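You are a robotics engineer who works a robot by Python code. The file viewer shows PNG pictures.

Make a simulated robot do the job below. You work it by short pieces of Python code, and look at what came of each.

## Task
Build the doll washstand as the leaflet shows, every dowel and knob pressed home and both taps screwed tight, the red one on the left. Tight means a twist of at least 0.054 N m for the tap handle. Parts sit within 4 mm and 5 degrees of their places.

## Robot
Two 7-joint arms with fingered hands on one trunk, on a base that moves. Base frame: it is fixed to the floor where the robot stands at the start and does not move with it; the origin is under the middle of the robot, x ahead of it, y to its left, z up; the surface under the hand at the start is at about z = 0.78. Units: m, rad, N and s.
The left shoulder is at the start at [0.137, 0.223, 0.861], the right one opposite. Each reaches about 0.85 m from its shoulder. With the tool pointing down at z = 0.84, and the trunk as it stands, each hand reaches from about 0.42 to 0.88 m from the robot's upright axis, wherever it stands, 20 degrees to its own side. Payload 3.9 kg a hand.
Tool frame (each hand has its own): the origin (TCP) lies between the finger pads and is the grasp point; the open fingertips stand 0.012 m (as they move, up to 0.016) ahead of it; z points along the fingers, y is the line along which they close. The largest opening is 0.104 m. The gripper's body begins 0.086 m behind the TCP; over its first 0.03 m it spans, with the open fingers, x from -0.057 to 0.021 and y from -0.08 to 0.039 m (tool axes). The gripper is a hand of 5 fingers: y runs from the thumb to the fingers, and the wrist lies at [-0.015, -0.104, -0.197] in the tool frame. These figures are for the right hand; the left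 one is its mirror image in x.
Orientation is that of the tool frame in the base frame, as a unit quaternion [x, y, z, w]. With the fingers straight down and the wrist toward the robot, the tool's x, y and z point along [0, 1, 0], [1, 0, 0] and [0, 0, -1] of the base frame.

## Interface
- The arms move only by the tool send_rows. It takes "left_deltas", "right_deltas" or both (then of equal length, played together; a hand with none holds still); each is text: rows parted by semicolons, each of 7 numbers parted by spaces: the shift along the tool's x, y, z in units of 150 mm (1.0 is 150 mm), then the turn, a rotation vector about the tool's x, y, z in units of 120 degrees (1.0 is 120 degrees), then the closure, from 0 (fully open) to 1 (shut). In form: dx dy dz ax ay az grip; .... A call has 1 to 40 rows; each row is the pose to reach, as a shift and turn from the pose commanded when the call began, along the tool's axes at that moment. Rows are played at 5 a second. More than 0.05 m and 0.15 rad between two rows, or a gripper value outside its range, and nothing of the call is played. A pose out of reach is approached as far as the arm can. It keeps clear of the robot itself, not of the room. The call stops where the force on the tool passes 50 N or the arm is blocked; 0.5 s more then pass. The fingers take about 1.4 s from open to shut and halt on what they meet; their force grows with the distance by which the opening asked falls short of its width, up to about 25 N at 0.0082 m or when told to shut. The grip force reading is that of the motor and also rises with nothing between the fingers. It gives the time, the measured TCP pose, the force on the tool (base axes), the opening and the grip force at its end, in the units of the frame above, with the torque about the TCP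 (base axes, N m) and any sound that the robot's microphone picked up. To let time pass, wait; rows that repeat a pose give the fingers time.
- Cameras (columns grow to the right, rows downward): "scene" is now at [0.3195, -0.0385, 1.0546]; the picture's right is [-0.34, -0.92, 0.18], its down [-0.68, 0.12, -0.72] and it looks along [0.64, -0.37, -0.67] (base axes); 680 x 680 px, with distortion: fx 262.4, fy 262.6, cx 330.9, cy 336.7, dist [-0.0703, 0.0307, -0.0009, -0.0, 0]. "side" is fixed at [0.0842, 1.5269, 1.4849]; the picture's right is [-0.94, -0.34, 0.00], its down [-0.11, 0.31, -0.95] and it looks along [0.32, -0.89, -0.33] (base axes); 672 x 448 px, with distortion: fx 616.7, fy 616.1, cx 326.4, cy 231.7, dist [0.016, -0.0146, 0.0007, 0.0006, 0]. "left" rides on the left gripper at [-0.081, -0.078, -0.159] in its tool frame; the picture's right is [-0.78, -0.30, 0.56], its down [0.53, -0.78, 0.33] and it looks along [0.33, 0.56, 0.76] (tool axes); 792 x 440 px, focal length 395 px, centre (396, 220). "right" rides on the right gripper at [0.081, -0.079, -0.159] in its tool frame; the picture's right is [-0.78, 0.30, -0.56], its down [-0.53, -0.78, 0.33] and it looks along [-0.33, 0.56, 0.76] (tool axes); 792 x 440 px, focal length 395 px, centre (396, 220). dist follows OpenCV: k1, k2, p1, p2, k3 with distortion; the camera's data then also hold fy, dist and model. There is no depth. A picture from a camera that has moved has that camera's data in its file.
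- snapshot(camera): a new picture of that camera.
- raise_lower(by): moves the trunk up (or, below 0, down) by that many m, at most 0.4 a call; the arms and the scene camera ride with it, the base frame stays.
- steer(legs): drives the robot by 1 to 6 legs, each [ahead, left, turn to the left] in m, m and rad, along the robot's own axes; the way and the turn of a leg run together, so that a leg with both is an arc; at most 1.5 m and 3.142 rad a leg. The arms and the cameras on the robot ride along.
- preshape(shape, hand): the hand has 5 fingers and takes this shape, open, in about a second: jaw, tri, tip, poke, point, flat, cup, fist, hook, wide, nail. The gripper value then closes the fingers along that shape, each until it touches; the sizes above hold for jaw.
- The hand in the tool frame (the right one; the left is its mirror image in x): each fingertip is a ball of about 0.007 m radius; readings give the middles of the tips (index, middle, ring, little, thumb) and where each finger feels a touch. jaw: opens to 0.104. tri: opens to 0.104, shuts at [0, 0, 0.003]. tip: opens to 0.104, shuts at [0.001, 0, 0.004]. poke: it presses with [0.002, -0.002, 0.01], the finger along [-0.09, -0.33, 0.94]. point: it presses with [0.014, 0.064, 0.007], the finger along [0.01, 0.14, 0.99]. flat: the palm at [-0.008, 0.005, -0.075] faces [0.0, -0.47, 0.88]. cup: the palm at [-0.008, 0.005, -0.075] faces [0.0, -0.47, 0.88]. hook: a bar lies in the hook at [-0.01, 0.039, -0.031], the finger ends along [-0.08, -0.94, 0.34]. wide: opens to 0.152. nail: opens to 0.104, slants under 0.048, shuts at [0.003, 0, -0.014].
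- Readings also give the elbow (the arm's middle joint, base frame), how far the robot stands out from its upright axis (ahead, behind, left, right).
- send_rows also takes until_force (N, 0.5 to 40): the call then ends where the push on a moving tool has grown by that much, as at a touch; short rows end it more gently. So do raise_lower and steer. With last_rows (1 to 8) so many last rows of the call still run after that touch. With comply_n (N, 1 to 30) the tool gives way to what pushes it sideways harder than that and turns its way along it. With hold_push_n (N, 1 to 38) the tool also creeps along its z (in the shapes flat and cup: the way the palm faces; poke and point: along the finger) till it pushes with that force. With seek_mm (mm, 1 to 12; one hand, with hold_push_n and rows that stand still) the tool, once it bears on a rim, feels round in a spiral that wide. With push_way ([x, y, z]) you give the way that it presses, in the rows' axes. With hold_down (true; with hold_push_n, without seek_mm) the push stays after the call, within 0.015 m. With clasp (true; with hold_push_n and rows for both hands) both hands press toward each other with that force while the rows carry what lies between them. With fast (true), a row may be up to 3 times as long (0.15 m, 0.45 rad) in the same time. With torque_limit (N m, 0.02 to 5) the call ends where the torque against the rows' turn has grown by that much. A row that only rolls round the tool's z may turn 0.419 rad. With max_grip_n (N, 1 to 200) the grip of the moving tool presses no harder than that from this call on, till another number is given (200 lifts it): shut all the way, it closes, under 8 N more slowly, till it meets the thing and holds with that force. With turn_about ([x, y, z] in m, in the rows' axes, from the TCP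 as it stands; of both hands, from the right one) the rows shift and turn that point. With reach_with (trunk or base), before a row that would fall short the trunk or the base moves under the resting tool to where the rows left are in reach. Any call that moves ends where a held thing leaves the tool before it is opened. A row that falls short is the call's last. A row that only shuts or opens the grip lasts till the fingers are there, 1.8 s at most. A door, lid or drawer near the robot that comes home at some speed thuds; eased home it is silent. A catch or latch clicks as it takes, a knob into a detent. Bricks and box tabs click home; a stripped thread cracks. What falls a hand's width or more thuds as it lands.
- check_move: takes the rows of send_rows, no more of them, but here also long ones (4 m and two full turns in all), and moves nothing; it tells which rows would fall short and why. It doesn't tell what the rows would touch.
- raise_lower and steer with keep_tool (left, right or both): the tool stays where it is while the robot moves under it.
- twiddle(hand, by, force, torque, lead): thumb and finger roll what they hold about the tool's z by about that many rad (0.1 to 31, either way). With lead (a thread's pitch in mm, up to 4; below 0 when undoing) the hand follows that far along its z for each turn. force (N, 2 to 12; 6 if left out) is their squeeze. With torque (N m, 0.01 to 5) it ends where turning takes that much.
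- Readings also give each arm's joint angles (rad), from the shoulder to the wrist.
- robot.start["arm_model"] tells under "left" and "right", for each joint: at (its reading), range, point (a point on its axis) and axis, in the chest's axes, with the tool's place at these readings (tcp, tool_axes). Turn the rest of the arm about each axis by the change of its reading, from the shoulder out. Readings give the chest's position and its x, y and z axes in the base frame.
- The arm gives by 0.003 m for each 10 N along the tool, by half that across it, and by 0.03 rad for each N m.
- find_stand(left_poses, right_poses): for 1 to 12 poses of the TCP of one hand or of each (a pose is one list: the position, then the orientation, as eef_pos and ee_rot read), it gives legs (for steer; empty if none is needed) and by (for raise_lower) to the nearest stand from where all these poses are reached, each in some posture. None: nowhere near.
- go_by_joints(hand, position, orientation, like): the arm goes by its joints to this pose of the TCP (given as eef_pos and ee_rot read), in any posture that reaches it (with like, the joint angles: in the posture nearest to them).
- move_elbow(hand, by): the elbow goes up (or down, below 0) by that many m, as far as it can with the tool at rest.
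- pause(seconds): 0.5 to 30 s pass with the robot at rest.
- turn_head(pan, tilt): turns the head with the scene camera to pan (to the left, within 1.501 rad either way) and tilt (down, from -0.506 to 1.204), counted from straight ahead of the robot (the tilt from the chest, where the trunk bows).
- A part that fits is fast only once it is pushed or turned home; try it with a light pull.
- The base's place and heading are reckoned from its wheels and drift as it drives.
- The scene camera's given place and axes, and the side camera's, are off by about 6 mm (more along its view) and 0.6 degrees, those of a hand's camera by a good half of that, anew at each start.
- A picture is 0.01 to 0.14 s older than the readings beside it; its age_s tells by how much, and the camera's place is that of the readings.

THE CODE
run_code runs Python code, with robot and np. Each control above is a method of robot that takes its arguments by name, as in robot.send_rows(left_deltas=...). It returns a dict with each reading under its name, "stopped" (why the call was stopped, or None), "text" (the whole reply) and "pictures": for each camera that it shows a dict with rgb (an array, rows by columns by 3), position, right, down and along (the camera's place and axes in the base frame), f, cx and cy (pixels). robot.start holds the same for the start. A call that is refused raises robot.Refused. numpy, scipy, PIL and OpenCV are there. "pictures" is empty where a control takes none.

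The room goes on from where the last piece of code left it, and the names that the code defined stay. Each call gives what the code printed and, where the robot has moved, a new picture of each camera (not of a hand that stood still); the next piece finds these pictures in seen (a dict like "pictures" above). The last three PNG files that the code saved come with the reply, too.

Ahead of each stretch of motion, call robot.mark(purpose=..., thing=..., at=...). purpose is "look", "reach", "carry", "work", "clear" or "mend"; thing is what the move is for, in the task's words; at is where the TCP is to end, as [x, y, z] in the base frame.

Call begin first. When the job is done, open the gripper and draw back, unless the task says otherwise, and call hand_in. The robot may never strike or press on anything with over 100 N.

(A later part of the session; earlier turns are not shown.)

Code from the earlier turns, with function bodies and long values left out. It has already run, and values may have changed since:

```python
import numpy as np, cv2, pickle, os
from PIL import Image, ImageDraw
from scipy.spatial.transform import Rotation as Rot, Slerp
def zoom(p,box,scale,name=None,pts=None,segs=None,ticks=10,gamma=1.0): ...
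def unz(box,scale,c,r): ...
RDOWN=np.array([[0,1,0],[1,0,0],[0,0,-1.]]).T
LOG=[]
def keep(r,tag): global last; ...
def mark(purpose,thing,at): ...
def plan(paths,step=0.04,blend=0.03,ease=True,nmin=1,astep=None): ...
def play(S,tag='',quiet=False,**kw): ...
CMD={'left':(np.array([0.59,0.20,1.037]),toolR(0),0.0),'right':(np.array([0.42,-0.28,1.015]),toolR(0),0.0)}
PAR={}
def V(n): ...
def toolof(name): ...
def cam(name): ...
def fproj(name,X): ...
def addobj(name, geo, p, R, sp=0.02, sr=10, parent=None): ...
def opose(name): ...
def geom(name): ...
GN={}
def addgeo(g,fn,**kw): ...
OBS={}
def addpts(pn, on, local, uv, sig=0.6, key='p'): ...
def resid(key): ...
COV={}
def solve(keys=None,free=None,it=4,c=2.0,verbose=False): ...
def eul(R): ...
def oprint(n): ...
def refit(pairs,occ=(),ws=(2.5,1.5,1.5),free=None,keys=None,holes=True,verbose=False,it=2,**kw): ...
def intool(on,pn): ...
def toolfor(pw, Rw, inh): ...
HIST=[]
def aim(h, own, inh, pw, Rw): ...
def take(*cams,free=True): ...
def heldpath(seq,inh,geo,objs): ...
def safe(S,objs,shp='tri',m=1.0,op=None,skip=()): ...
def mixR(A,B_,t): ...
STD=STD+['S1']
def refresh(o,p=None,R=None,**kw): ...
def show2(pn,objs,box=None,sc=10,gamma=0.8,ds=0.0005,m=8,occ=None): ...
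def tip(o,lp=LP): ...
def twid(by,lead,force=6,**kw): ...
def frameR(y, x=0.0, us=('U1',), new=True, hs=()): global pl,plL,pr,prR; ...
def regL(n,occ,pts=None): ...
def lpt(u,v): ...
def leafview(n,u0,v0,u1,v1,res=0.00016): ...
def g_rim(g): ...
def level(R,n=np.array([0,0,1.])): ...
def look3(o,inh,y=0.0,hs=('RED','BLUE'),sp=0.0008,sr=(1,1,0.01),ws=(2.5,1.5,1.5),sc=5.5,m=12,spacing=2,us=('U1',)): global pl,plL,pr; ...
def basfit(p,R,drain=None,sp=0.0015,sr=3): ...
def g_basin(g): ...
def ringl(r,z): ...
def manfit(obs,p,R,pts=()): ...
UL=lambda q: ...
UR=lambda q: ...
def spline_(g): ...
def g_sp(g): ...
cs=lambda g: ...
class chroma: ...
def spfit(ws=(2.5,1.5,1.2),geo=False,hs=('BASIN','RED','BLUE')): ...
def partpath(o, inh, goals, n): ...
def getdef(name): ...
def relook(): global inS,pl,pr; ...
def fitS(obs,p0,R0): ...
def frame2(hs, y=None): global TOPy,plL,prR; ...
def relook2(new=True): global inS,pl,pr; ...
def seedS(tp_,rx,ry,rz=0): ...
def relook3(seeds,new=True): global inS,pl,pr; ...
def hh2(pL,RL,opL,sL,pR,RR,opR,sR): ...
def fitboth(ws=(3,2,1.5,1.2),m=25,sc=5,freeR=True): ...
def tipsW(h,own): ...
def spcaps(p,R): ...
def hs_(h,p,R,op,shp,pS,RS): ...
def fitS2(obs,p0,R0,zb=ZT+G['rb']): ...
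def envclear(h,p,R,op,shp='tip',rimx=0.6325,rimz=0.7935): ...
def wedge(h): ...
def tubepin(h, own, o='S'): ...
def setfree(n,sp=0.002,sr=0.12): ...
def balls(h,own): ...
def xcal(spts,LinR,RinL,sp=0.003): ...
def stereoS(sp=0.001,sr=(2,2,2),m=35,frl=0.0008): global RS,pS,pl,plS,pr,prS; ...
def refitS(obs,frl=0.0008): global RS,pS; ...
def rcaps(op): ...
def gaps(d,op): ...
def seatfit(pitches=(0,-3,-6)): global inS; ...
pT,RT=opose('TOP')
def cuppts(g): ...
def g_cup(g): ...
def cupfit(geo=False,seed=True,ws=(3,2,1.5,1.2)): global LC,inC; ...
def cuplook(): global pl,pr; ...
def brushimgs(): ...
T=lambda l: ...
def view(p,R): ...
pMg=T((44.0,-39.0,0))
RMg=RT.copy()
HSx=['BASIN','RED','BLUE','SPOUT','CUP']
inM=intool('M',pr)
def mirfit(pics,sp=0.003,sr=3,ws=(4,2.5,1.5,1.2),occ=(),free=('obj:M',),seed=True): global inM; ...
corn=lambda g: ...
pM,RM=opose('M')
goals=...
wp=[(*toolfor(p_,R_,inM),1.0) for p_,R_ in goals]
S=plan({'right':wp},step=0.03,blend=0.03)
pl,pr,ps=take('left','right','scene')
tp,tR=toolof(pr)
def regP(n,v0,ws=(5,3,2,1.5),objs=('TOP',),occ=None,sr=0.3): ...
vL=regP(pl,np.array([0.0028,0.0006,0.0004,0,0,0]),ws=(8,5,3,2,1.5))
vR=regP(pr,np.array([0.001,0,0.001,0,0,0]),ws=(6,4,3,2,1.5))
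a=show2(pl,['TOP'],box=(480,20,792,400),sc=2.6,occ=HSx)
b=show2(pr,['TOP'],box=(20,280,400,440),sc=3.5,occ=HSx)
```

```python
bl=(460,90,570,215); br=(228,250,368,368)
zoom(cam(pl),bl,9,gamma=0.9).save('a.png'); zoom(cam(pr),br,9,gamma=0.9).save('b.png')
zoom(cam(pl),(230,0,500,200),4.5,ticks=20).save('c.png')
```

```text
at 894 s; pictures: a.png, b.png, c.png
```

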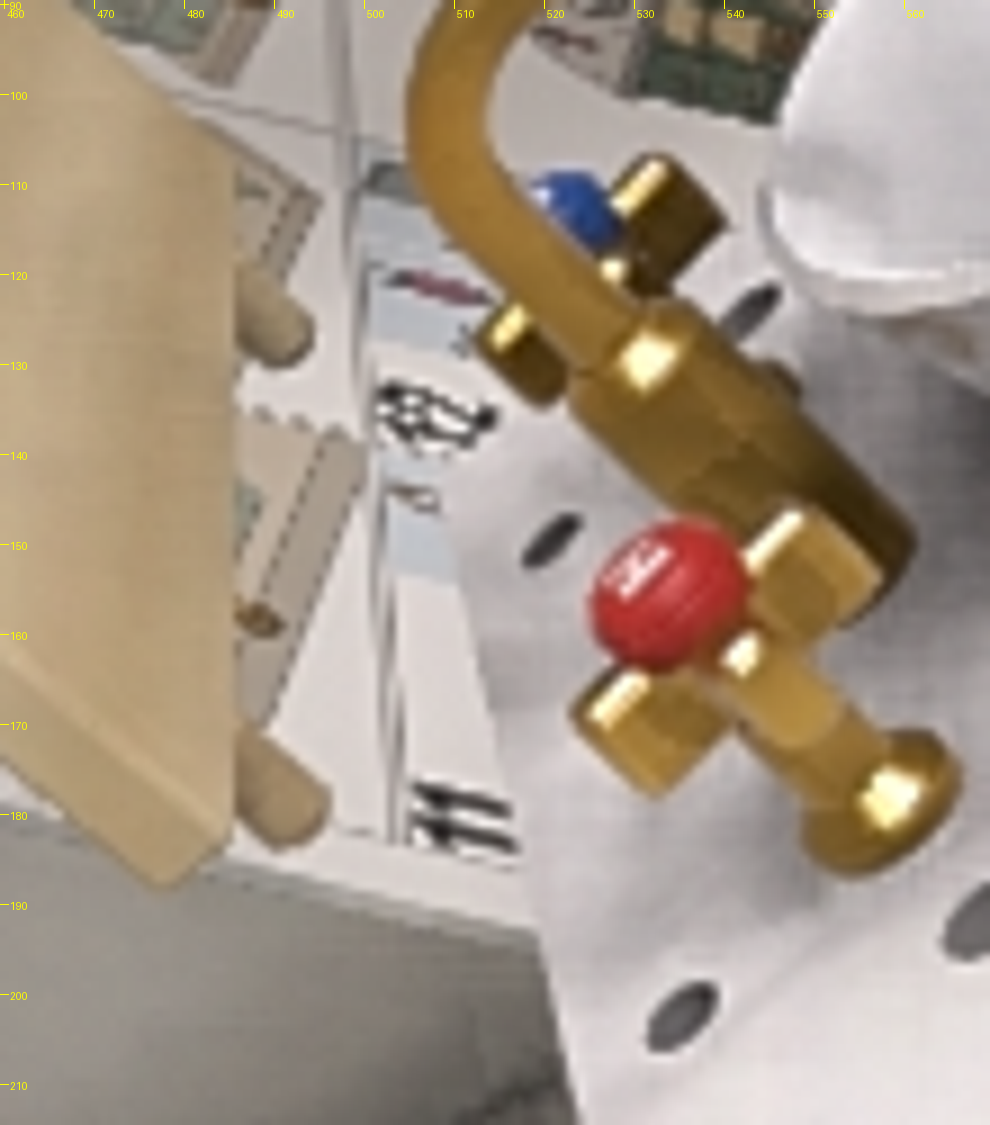

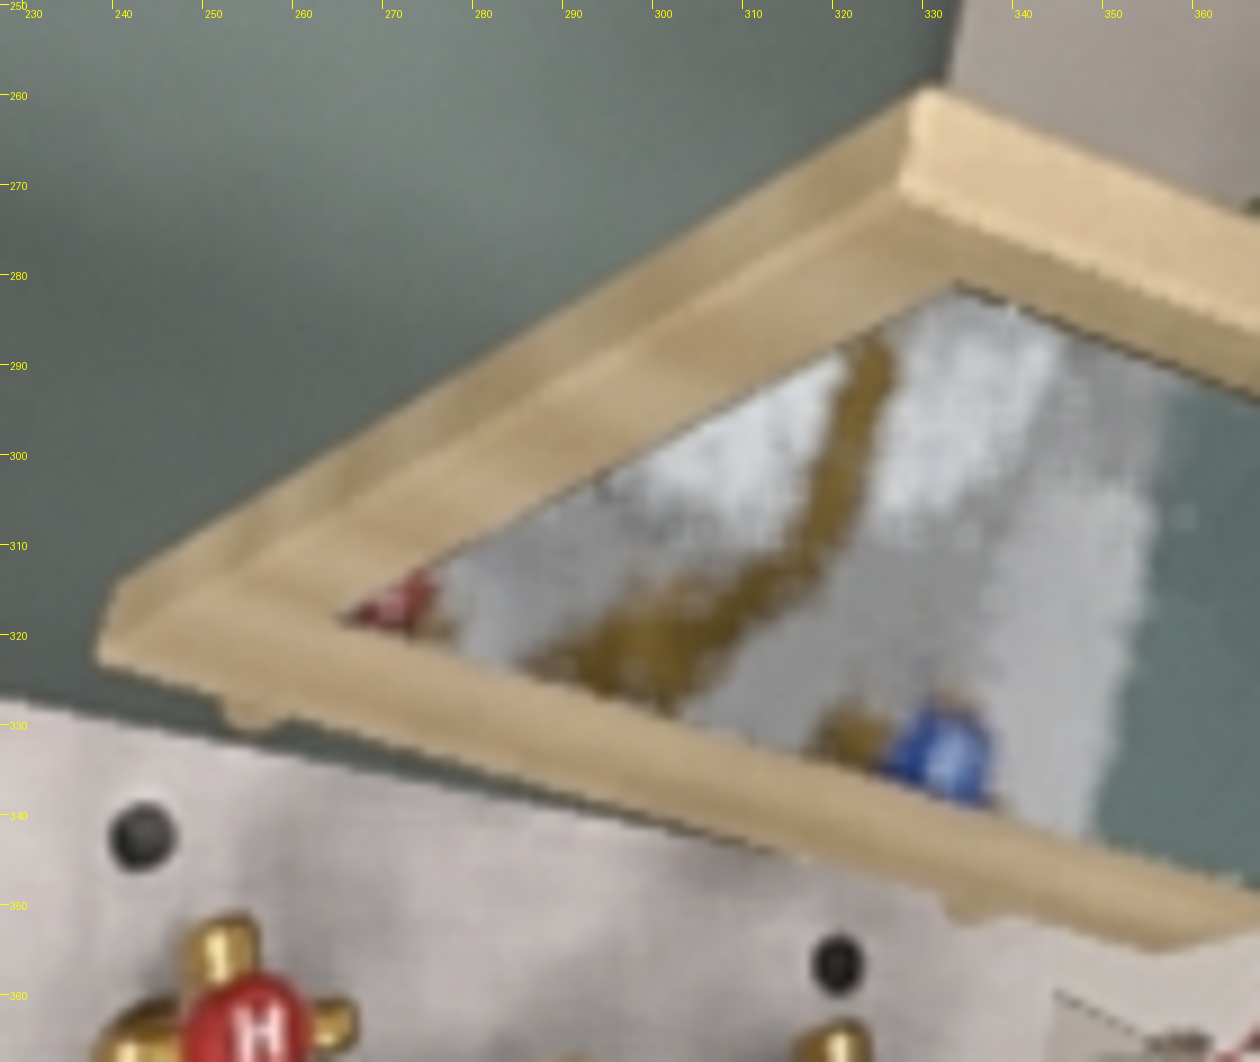

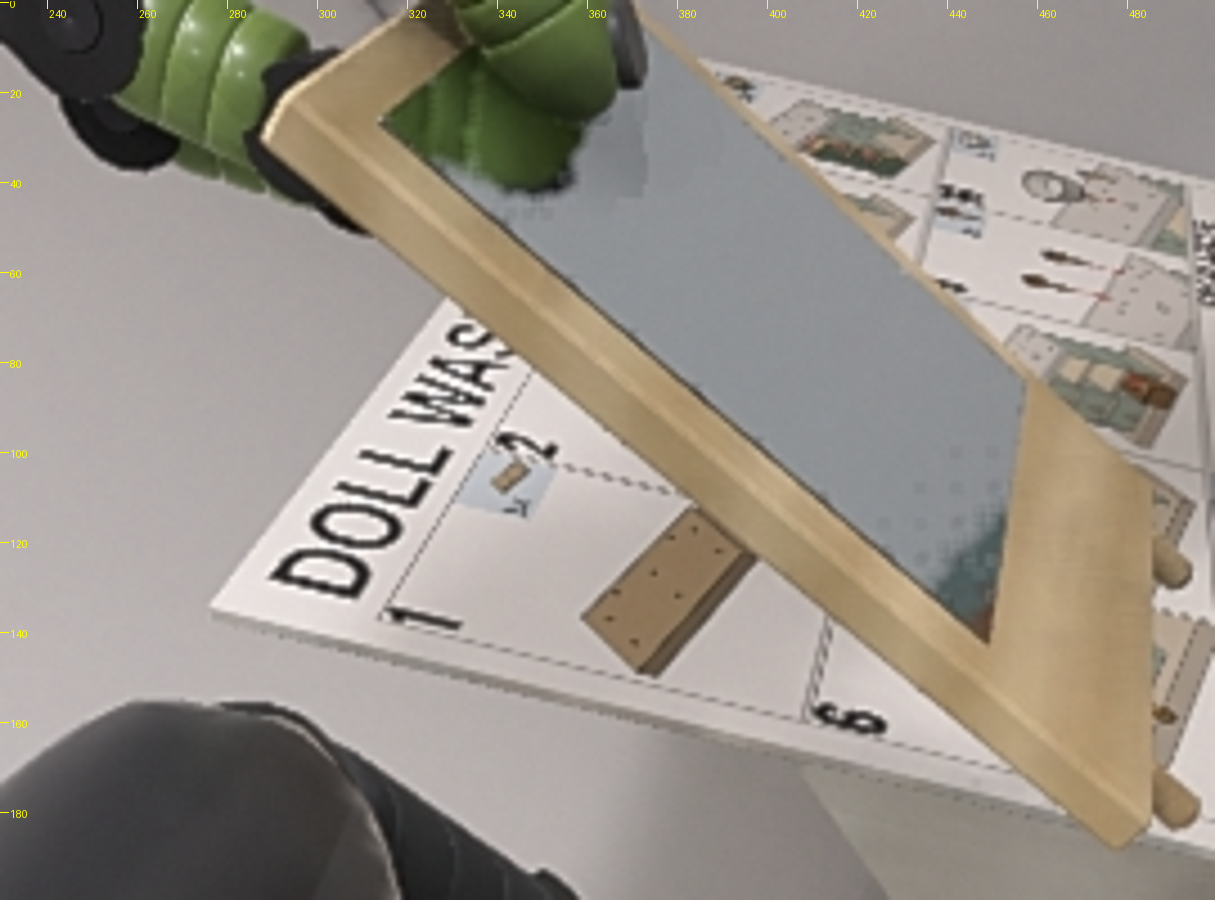

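```python
def g_mir2(g):
    w,t,h=g['w']/2,g['t']/2,g['h']
    return dict(boxes=[((-t,-w,0),(t,w,h))],cyls=[((g['dx'],s*g['s'],0),(g['dx'],s*g['s'],-g['l']),g['r']) for s in(-1,1)])
addgeo('mir2',g_mir2,w=(86,1.5),t=(5.8,0.4),h=(112,2),s=(30.1,0.3),l=(7.5,1.5),r=(2.35,0.3),dx=(0,0.3))
pM,RM=opose('M')
for k in [k for k in OBS if k[1]=='M']: OBS.pop(k)
addobj('M','mir2',pM,RM,sp=0.005,sr=5)
cr=lambda L:(lambda g:[(a*g['t']/2,b*g['w']/2,c*g['h']) for a,b,c in L])
addpts(pl,'M',cr([(1,1,1),(-1,1,1),(1,1,0),(-1,1,0),(-1,-1,0)]),[unz((230,0),4.5,260,137),unz((230,0),4.5,286,95),unz(bl,9,161,890),unz(bl,9,236,836),unz(bl,9,233,152)],0.8)
addpts(pr,'M',cr([(1,1,1),(-1,1,1),(1,1,0),(-1,1,0),(-1,-1,0)]),[unz(br,9,*q) for q in [(925,85),(900,186),(119,583),(96,662),(1160,953)]],0.8)
solve([(pl,'M','p'),(pr,'M','p')],free=['obj:M','geo:mir2'],verbose=True); oprint('M'); print(V('geo:mir2')*1000)
refit([(pl,'M'),(pr,'M')],ws=(2,1.5,1.2),free=['obj:M','geo:mir2'],verbose=True,spacing=1.5); oprint('M'); print(V('geo:mir2')*1000,COV['geo:mir2']*1000)
show2(pl,['M'],box=bl,sc=9).save('a.png'); show2(pr,['M'],box=br,sc=9).save('b.png')
```

```text
('L404', 'M', 'p') 10 med 0.26 px, >1px: 1
('R405', 'M', 'p') 10 med 0.19 px, >1px: 0
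M [661.2 -35.9 950.1] rpy [ 1.26  1.79 -0.49] sd [0.26 0.37 0.32] [0.23 0.18 0.33]
[ 87.0846   5.4722 111.3477  30.1      7.5      2.35     0.    ]
('L404', 'M', 'p') 10 med 0.87 px, >1px: 4
('R405', 'M', 'p') 10 med 0.51 px, >1px: 2
('L404', 'M', 'e') 518 med 0.40 px, >1px: 36
('R405', 'M', 'e') 336 med 0.35 px, >1px: 18
M [661.6 -35.8 949.6] rpy [ 1.07  1.34 -1.  ] sd [0.05 0.13 0.1 ] [0.07 0.04 0.06]
[ 86.8203   5.4799 111.8141  29.7923   7.4984   2.4484  -0.2937] [0.2656 0.032  0.1209 0.1734 1.5    0.0831 0.1002]
at 894 s; pictures: a.png, b.png
```

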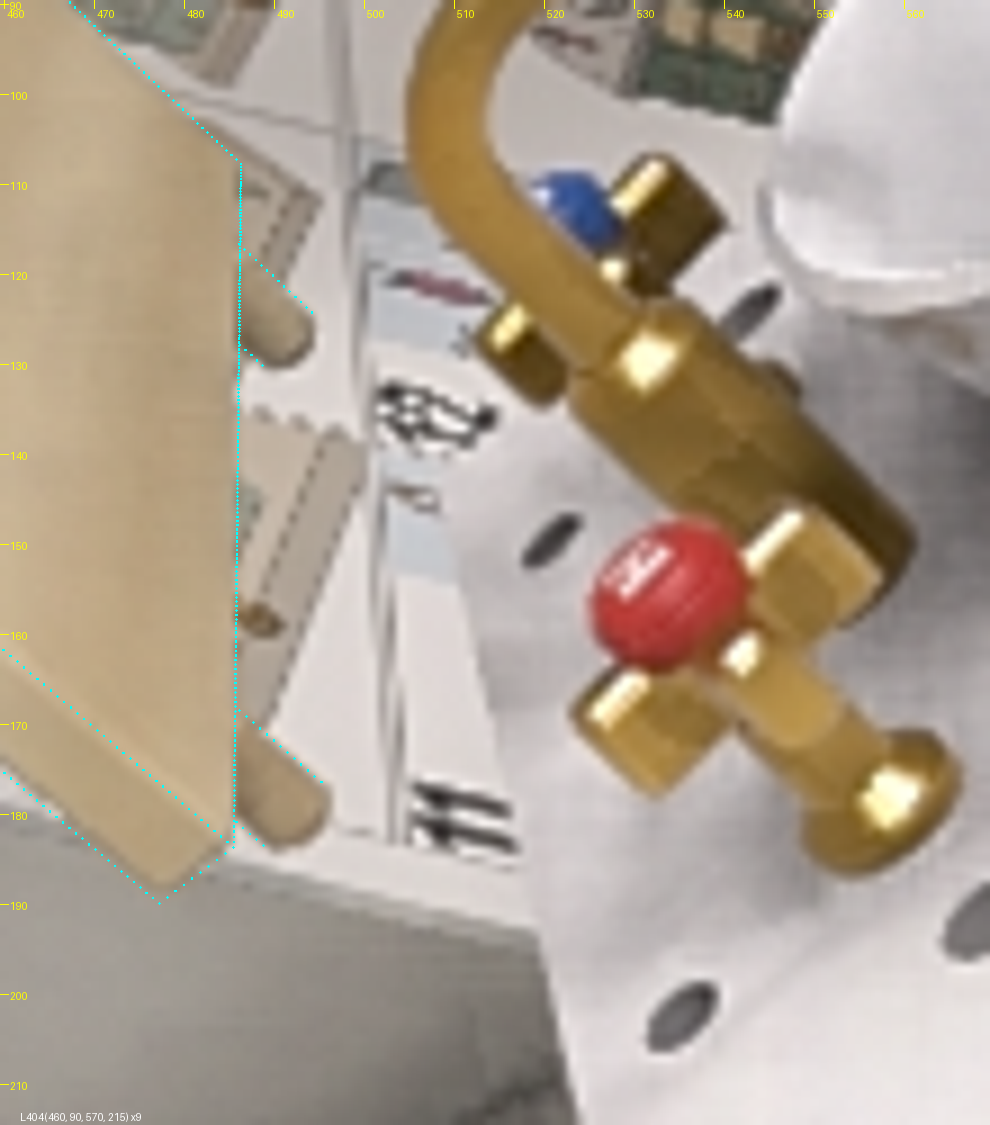

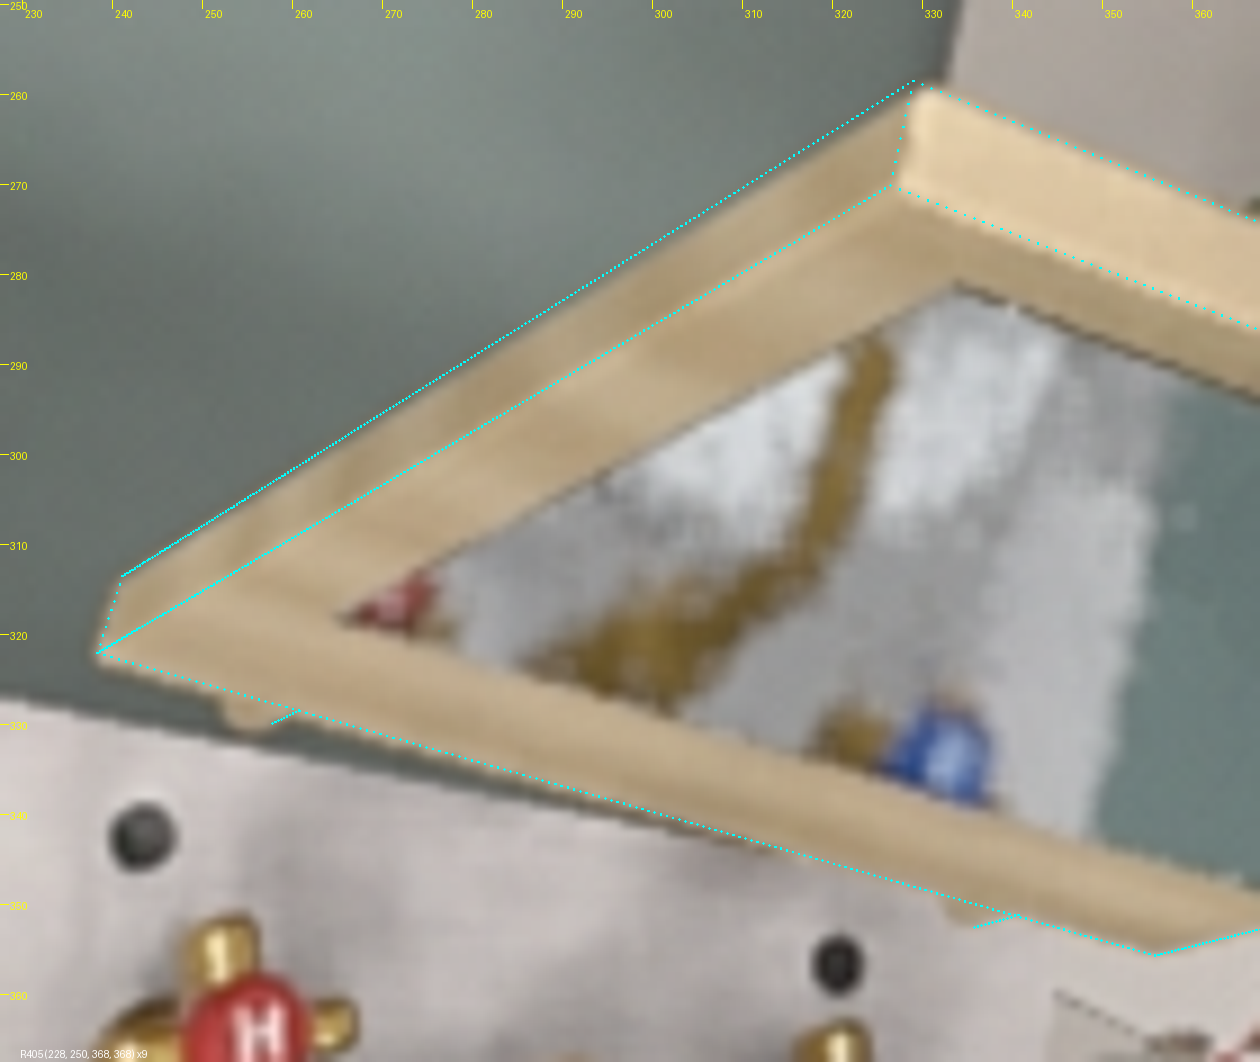

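```python
def joint(geo=False,ws=(2,1.5,1.2),verbose=True):
    fr=['obj:M','pic:'+pl,'pic:'+pr]+(['geo:mir2'] if geo else [])
    refit([(pl,'TOP'),(pr,'TOP')],occ=HSx+['M'],ws=(1.5,),free=['pic:'+pl,'pic:'+pr])
    for w in ws:
        refit([(pl,'M'),(pr,'M')],occ=HSx,ws=(w,),free=['obj:M'],spacing=2)
        solve([k for k in OBS if k[0] in(pl,pr) and k[1] in('M','TOP')],free=fr,verbose=verbose and w==ws[-1])
    oprint('M')
    for n in(pl,pr): v=V('pic:'+n); print(n,np.round(v[:3]*1000,2),np.round(np.degrees(v[3:]),2))
def mrel():
    g=dict(zip(GN['mir2'],V('geo:mir2'))); p,R=opose('M'); pT_,RT_=opose('TOP')
    D=np.array([(g['dx'],g['s'],-g['l']),(g['dx'],-g['s'],-g['l'])])@R.T+p
    H=np.array([(0.044,-0.0089,0),(0.044,-0.0691,0)])
    print('tips - holes (top frame, mm)',np.round(((D-pT_)@RT_-H)*1000,2).tolist(),'rpy',np.round(eul(RT_.T@R),2),'origin',np.round((RT_.T@(p-pT_)-[0.044,-0.039,0])*1000,2))
OBS.pop((pl,'M','p')); OBS.pop((pr,'M','p'))
PAR['geo:mir2']['s'][6]=1e-7; V('geo:mir2')[6]=0
joint(True); print(V('geo:mir2')*1000); mrel()
show2(pl,['M','TOP'],box=bl,sc=9,occ=HSx).save('a.png'); show2(pr,['M','TOP'],box=br,sc=9).save('b.png')
```

```text
('L404', 'TOP', 'e') 270 med 0.27 px, >1px: 4
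('L404', 'TOP', 'h') 6 med 0.33 px, >1px: 0
('R405', 'TOP', 'e') 120 med 0.09 px, >1px: 0
('R405', 'TOP', 'h') 6 med 0.12 px, >1px: 0
('L404', 'M', 'e') 397 med 0.16 px, >1px: 9
('R405', 'M', 'e') 254 med 0.30 px, >1px: 18
M [661.2 -35.5 949.8] rpy [ 0.97  1.62 -0.87] sd [0.11 0.27 0.18] [0.13 0.1  0.08]
L404 [2.69 2.53 0.2 ] [-0.25  0.11 -0.05]
R405 [2.94 2.71 0.52] [-0.46  0.01 -0.07]
[ 87.9557   4.9263 111.8229  29.913    7.4985   2.4467   0.    ]
tips - holes (top frame, mm) [[5.88, 2.33, 29.07], [1.86, 2.85, 27.88]] rpy [ 1.14  1.55 -3.82] origin [ 4.06  2.43 35.97]
at 894 s; pictures: a.png, b.png
```

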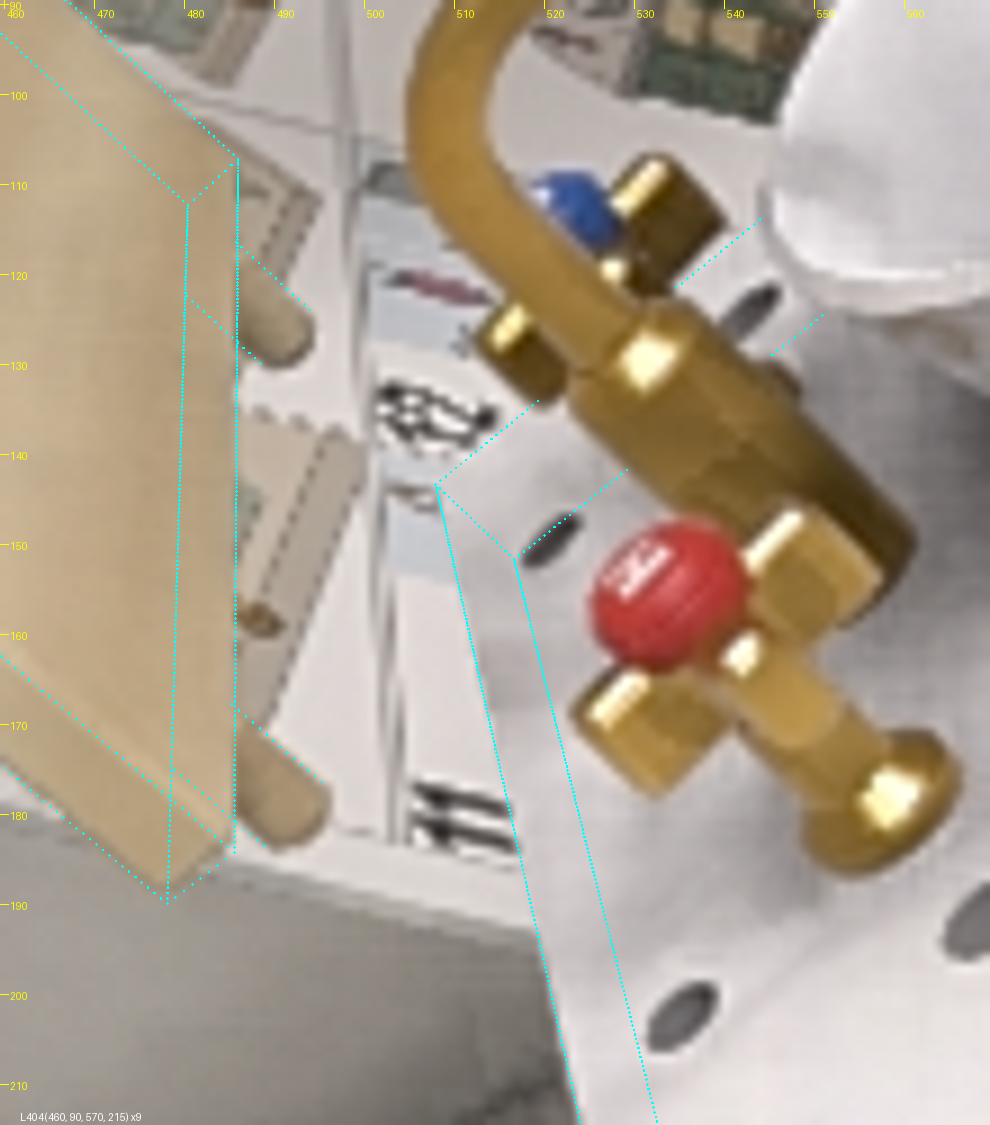

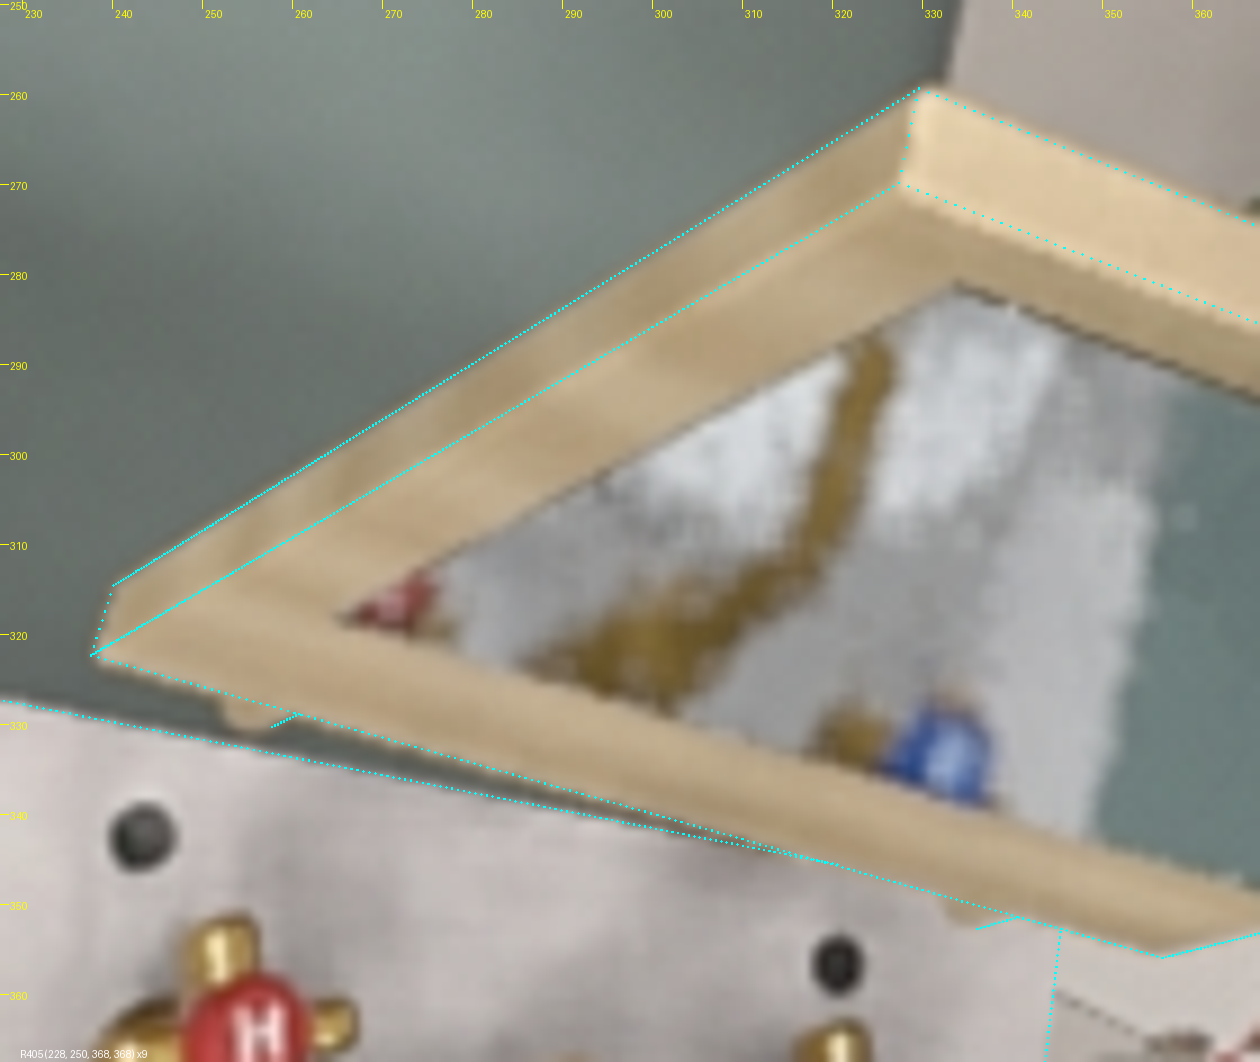

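```python
inM=intool('M',pr); print(inM[0]*1000,np.round(np.degrees(Rot.from_matrix(RDOWN@inM[1]).as_rotvec()),2))
p1,R1=aim('right',pr,inM,pMg+RT@np.array([0.002,0,0.026]),RMg)
p2,R2=aim('right',pr,inM,pMg+RT@np.array([0.0005,0,0.0105]),RMg)
S=plan({'right':[(p1,R1,1.0),(p2,R2,1.0)]},step=0.006,blend=0.005,astep=0.03)
print(len(S['right']),p2,eul(R2))
mark('carry','mirror',p2)
r=play(S,'mirhover',until_force=3)
def mlook(ws=(3,2,1.5,1.2)):
    global pl,pr,inM,vL,vR
    vL=V('pic:'+pl).copy(); vR=V('pic:'+pr).copy()
    pl,pr=take('left','right')
    for n,v in((pl,vL),(pr,vR)):
        P_=PAR['pic:'+n]; P_['v'][:]=v; P_['m'][:3]=v[:3]; P_['m'][3:]=v[3:]*0.5; P_['s'][:]=[0.002]*3+[np.radians(0.25)]*3
    tp,tR=toolof(pr); refresh('M',tp+tR@inM[0],tR@inM[1],sp=0.004,sr=4)
    refit([(pl,'TOP'),(pr,'TOP')],occ=HSx+['M'],ws=(4,2.5,1.5),free=['pic:'+pl,'pic:'+pr])
    tp,tR=toolof(pr); refresh('M',tp+tR@inM[0],tR@inM[1],sp=0.004,sr=4)
    joint(ws=ws); mrel(); inM=intool('M',pr); print('in tool',inM[0]*1000,np.round(np.degrees(Rot.from_matrix(RDOWN@inM[1]).as_rotvec()),2))
def mshow():
    H=T([(44,-8.9,0),(44,-69.1,0)]); t=np.linspace(0,6.283,20)
    for n,f,sc,m in((pl,'a.png',12,(32,22,22,22)),(pr,'b.png',10,(22,40,22,16))):
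        uv=fproj(n,H); b=(int(uv[:,0].min()-m[0]),int(uv[:,1].min()-m[1]),int(uv[:,0].max()+m[2]),int(uv[:,1].max()+m[3]))
        im=show2(n,['M'],box=b,sc=sc); d=ImageDraw.Draw(im)
        for h in H:
            for q in fproj(n,h+0.0025*np.c_[np.cos(t),np.sin(t),0*t]):
                x,y=(q[0]-b[0]+0.5)*sc,(q[1]-b[1]+0.5)*sc; d.ellipse((x-1,y-1,x+1,y+1),fill=(255,0,0))
        im.save(f)
mlook(); mshow()
```

```text
[  4.4024 -11.861  102.4762] [ 3.27  4.83 10.87]
8 [ 0.659  -0.0397  1.0253] [175.04   2.5   82.15]
t=895.5 stopped=None
  right [ 0.6576 -0.0408  1.0268] yaw -7.56 z [ 0.0791 -0.0545 -0.9954] F [ 1.   0.6 -0.9] M [-0.03 -0.    0.  ] open 0.0 gf 20.4 
     q [1.754, 0.201, -1.117, 1.316, 0.773, -1.726, 0.998] elb [ 0.39  -0.265  1.081]
  | right_touch: [[0.0096, 0.0016, 0.0046], [-0.0109, -0.0006, 0.0026], -, -, [0.0034, -0.0062, 0.0034]]
  | right joints allow a turn about the tool's z of: [1.222, -1.745]
  meas-cmd right [-1.5 -1.1  1.5] [0.01 0.04 0.07]
('L407', 'TOP', 'e') 238 med 0.23 px, >1px: 1
('L407', 'TOP', 'h') 6 med 0.52 px, >1px: 1
('R408', 'TOP', 'e') 99 med 0.07 px, >1px: 1
('R408', 'TOP', 'h') 6 med 0.16 px, >1px: 0
('L407', 'M', 'e') 115 med 0.42 px, >1px: 9
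('R408', 'M', 'e') 129 med 0.44 px, >1px: 11
M [657.6 -39.3 923.3] rpy [0.29 0.13 2.9 ] sd [0.09 0.22 0.18] [0.16 0.12 0.09]
L407 [2.66 2.67 0.25] [-0.4   0.08 -0.04]
R408 [2.27 1.7  1.15] [-0.16 -0.04  0.03]
tips - holes (top frame, mm) [[0.31, -1.22, 2.11], [0.26, -0.85, 1.63]] rpy [ 0.45  0.06 -0.05] origin [ 0.29 -1.1   9.37]
in tool [  3.5713 -12.0644 103.0597] [ 3.38  4.88 10.55]
at 896 s; pictures: scene, right, side, a.png, b.png
```

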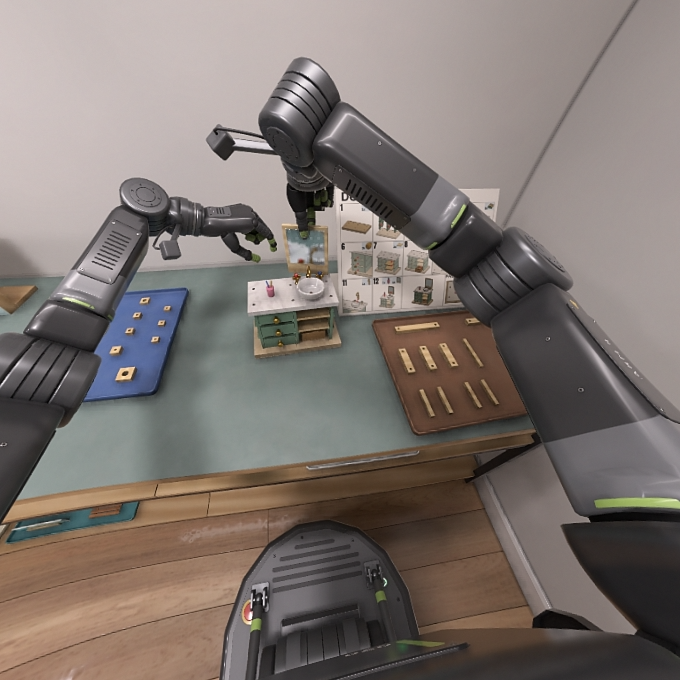

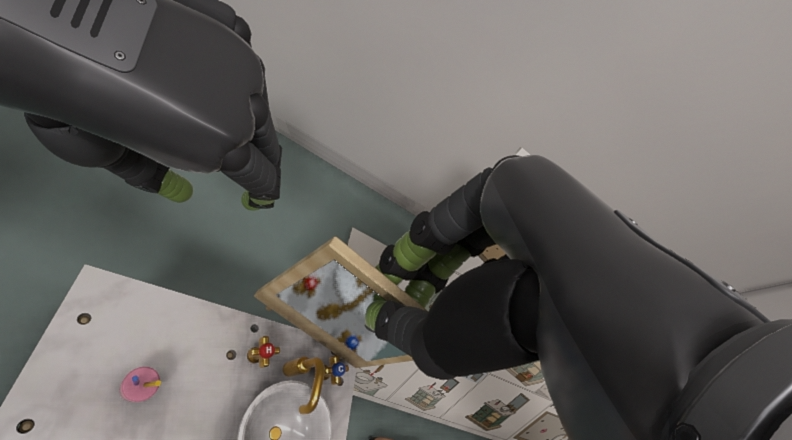

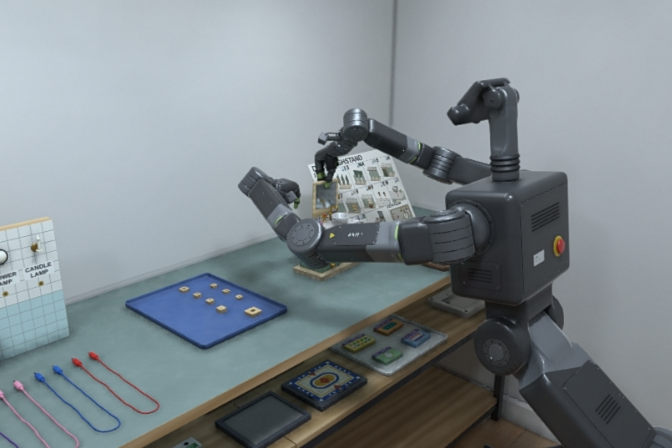

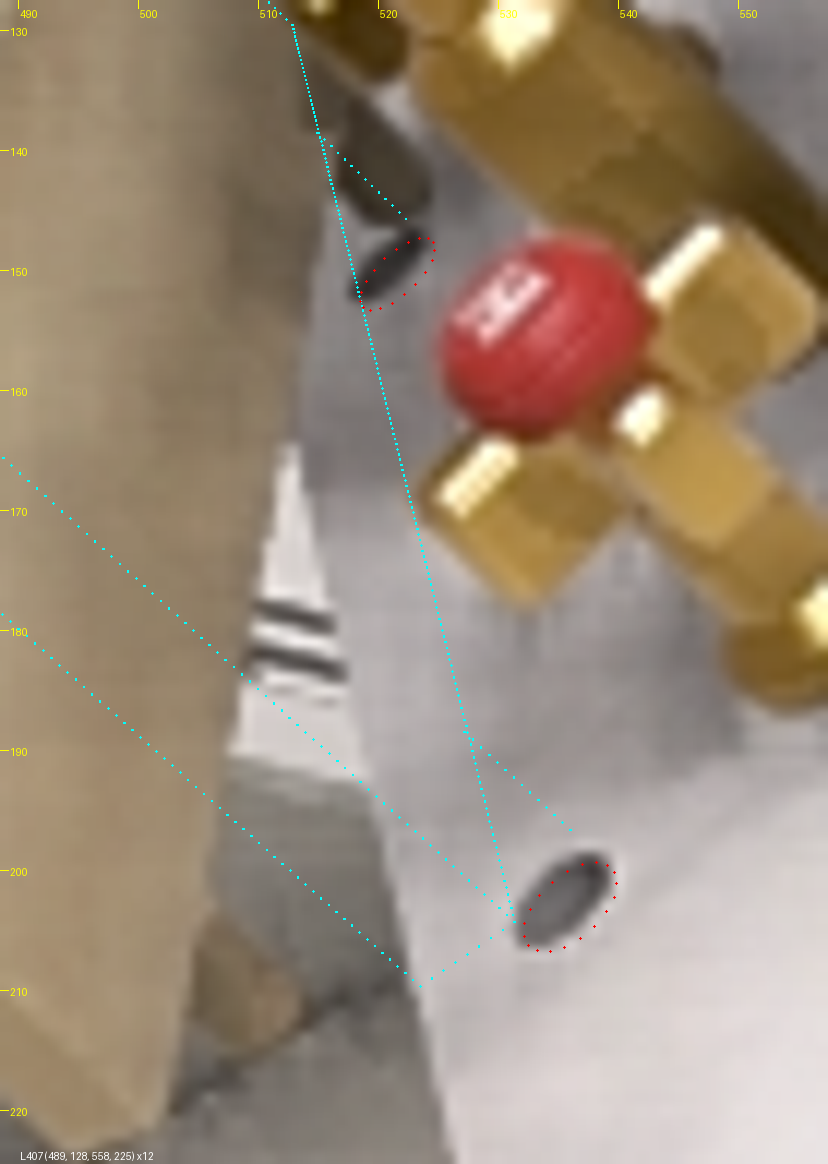

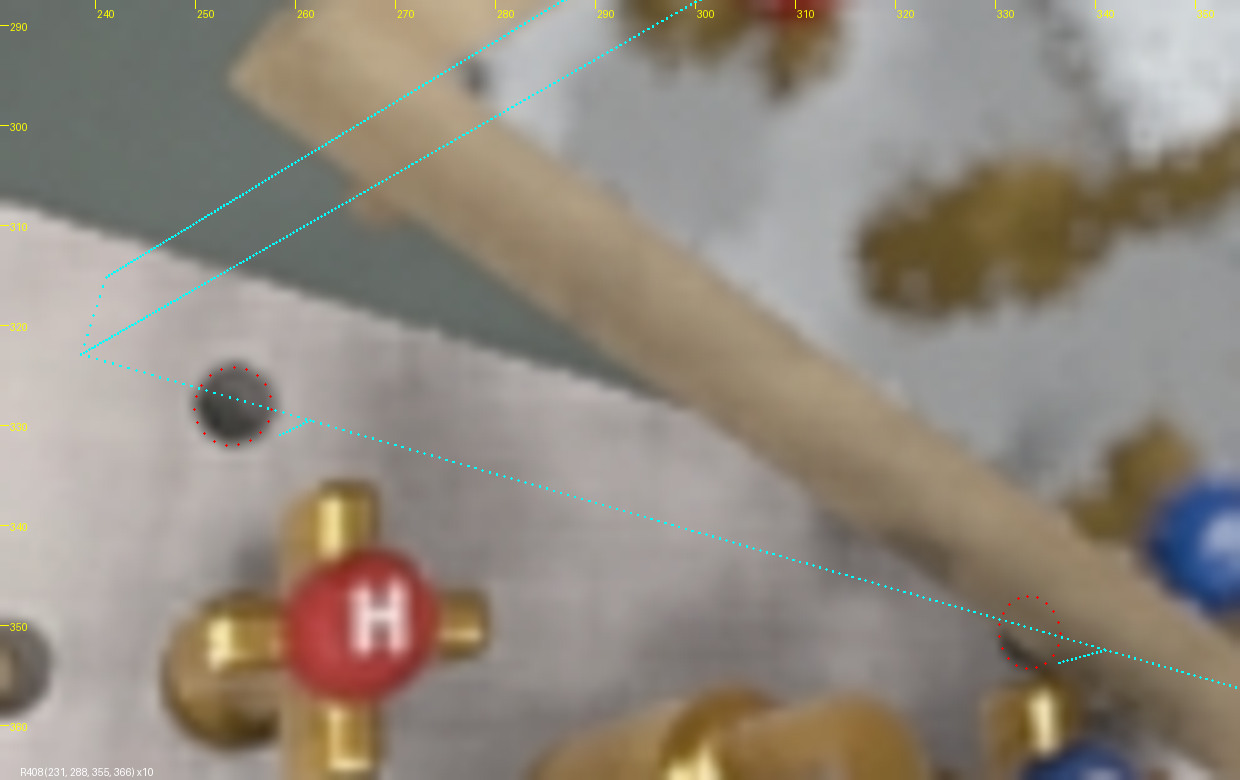

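```python
print(last['right_fingertips'],last['right_touch'],last['right_grasp_force'])
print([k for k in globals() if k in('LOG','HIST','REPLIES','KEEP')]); print(getdef('keep')[-1][1] if getdef('keep') else '')
r=robot.snapshot(camera='right'); print(r['text'][:1500])
zoom(cam(pr),(228,220,448,385),5.5).save('b.png'); zoom(cam(pl),(290,0,570,240),4.5,ticks=20).save('a.png')
```

```text
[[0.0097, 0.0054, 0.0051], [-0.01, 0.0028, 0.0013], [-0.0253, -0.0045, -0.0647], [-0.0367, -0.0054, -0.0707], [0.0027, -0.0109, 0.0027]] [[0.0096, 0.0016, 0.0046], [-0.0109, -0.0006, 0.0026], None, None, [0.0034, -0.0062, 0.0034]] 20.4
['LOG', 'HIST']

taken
at 896 s; pictures: b.png, a.png
```

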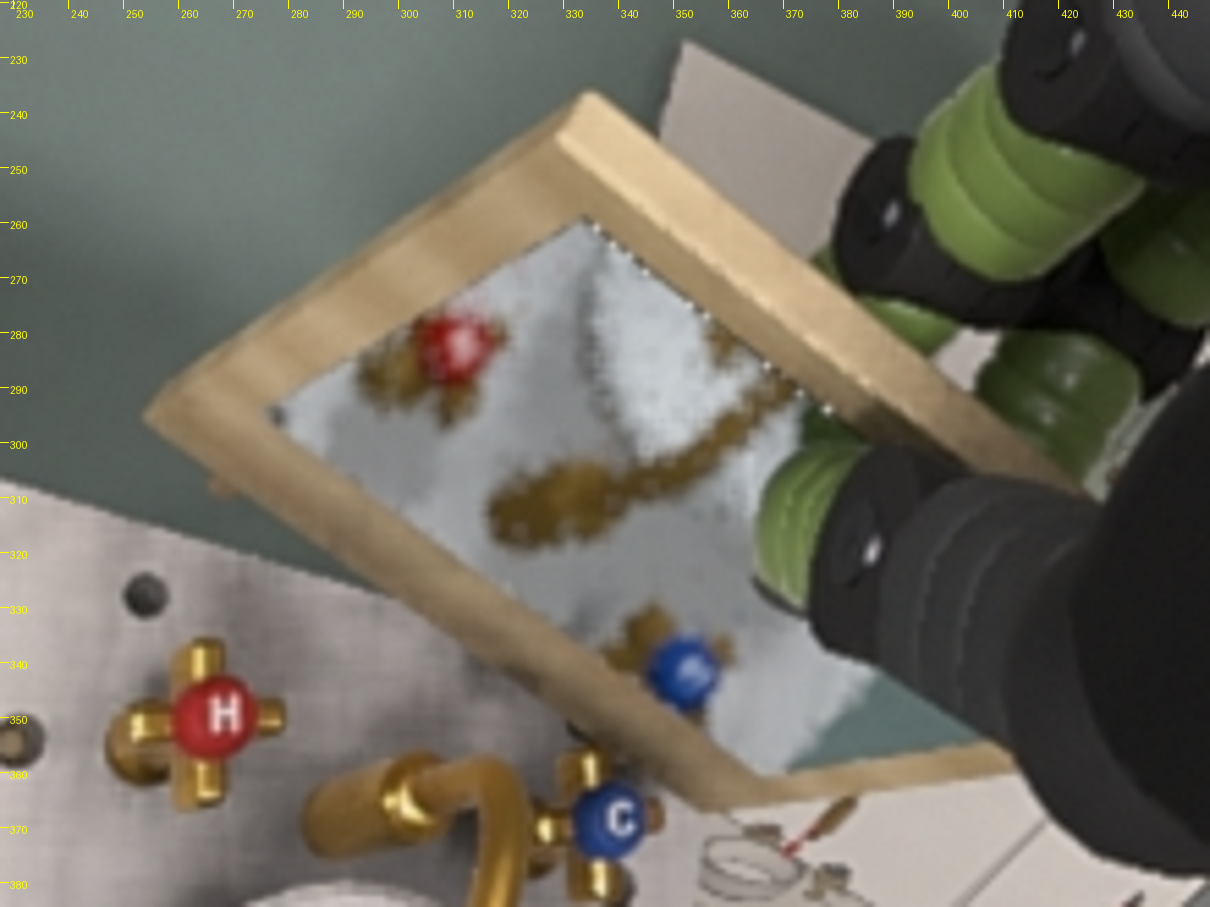

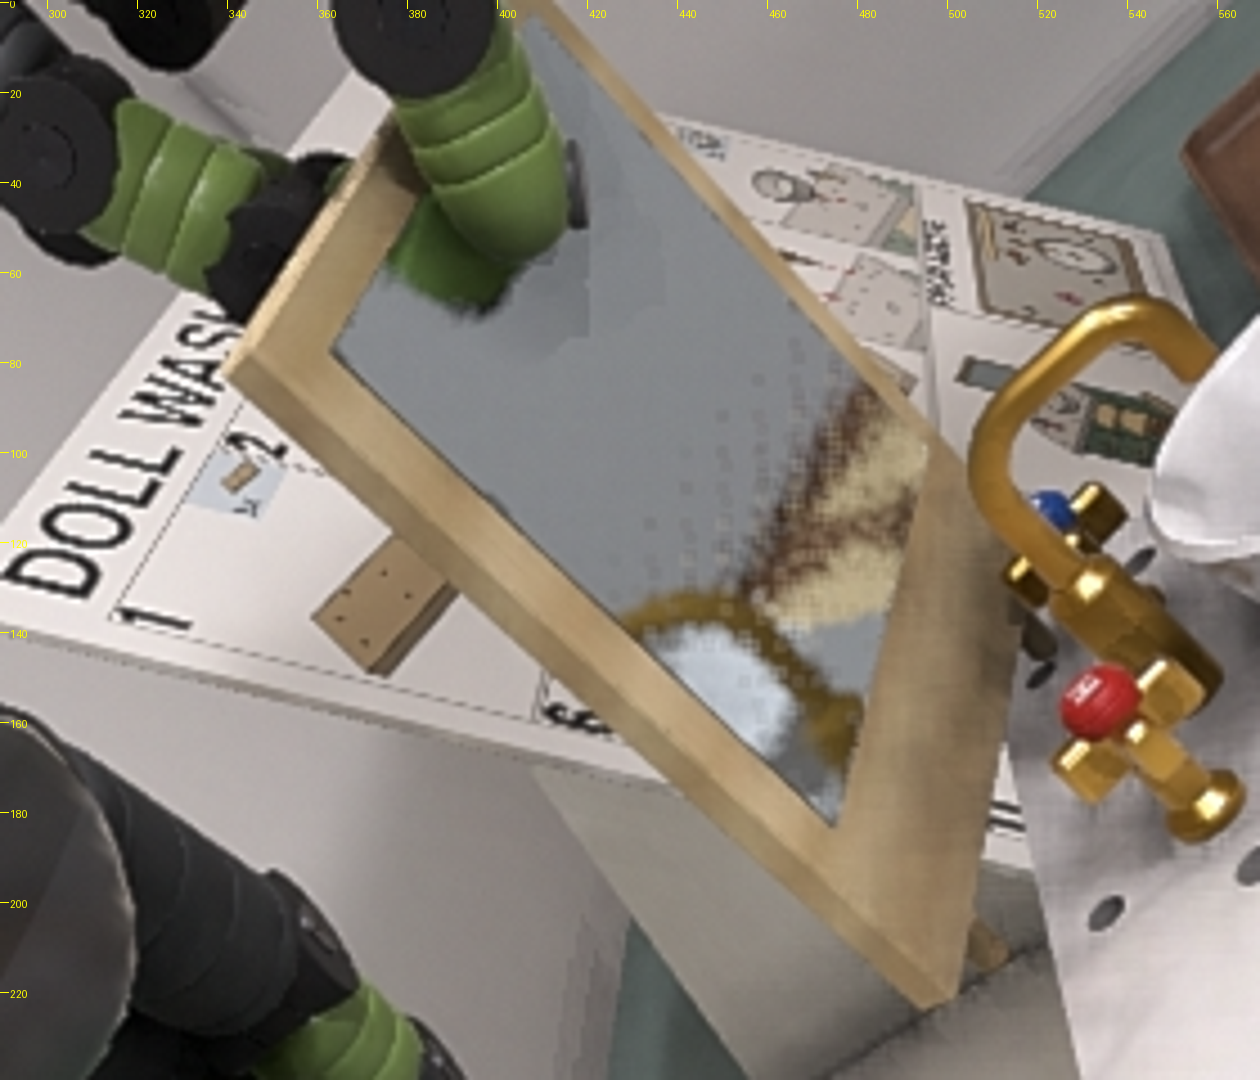

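```python
print(type(LOG),len(LOG),type(HIST),len(HIST))
e=HIST[-1]; print(type(e), (list(e.keys())[:12] if isinstance(e,dict) else [type(x) for x in e]))
e=LOG[-1]; print(type(e), (list(e.keys())[:12] if isinstance(e,dict) else [type(x) for x in e]))
```

```text
<class 'list'> 325 <class 'list'> 4
<class 'tuple'> [<class 'float'>, <class 'tuple'>]
<class 'dict'> ['stopped', 'text', 'clock', 'left_eef_pos', 'left_ee_rot', 'left_contact_force', 'left_moment', 'left_opening', 'left_grasp_force', 'left_shape', 'left_fingertips', 'left_joint angles']
at 896 s; pictures: none, as the robot has not moved
```

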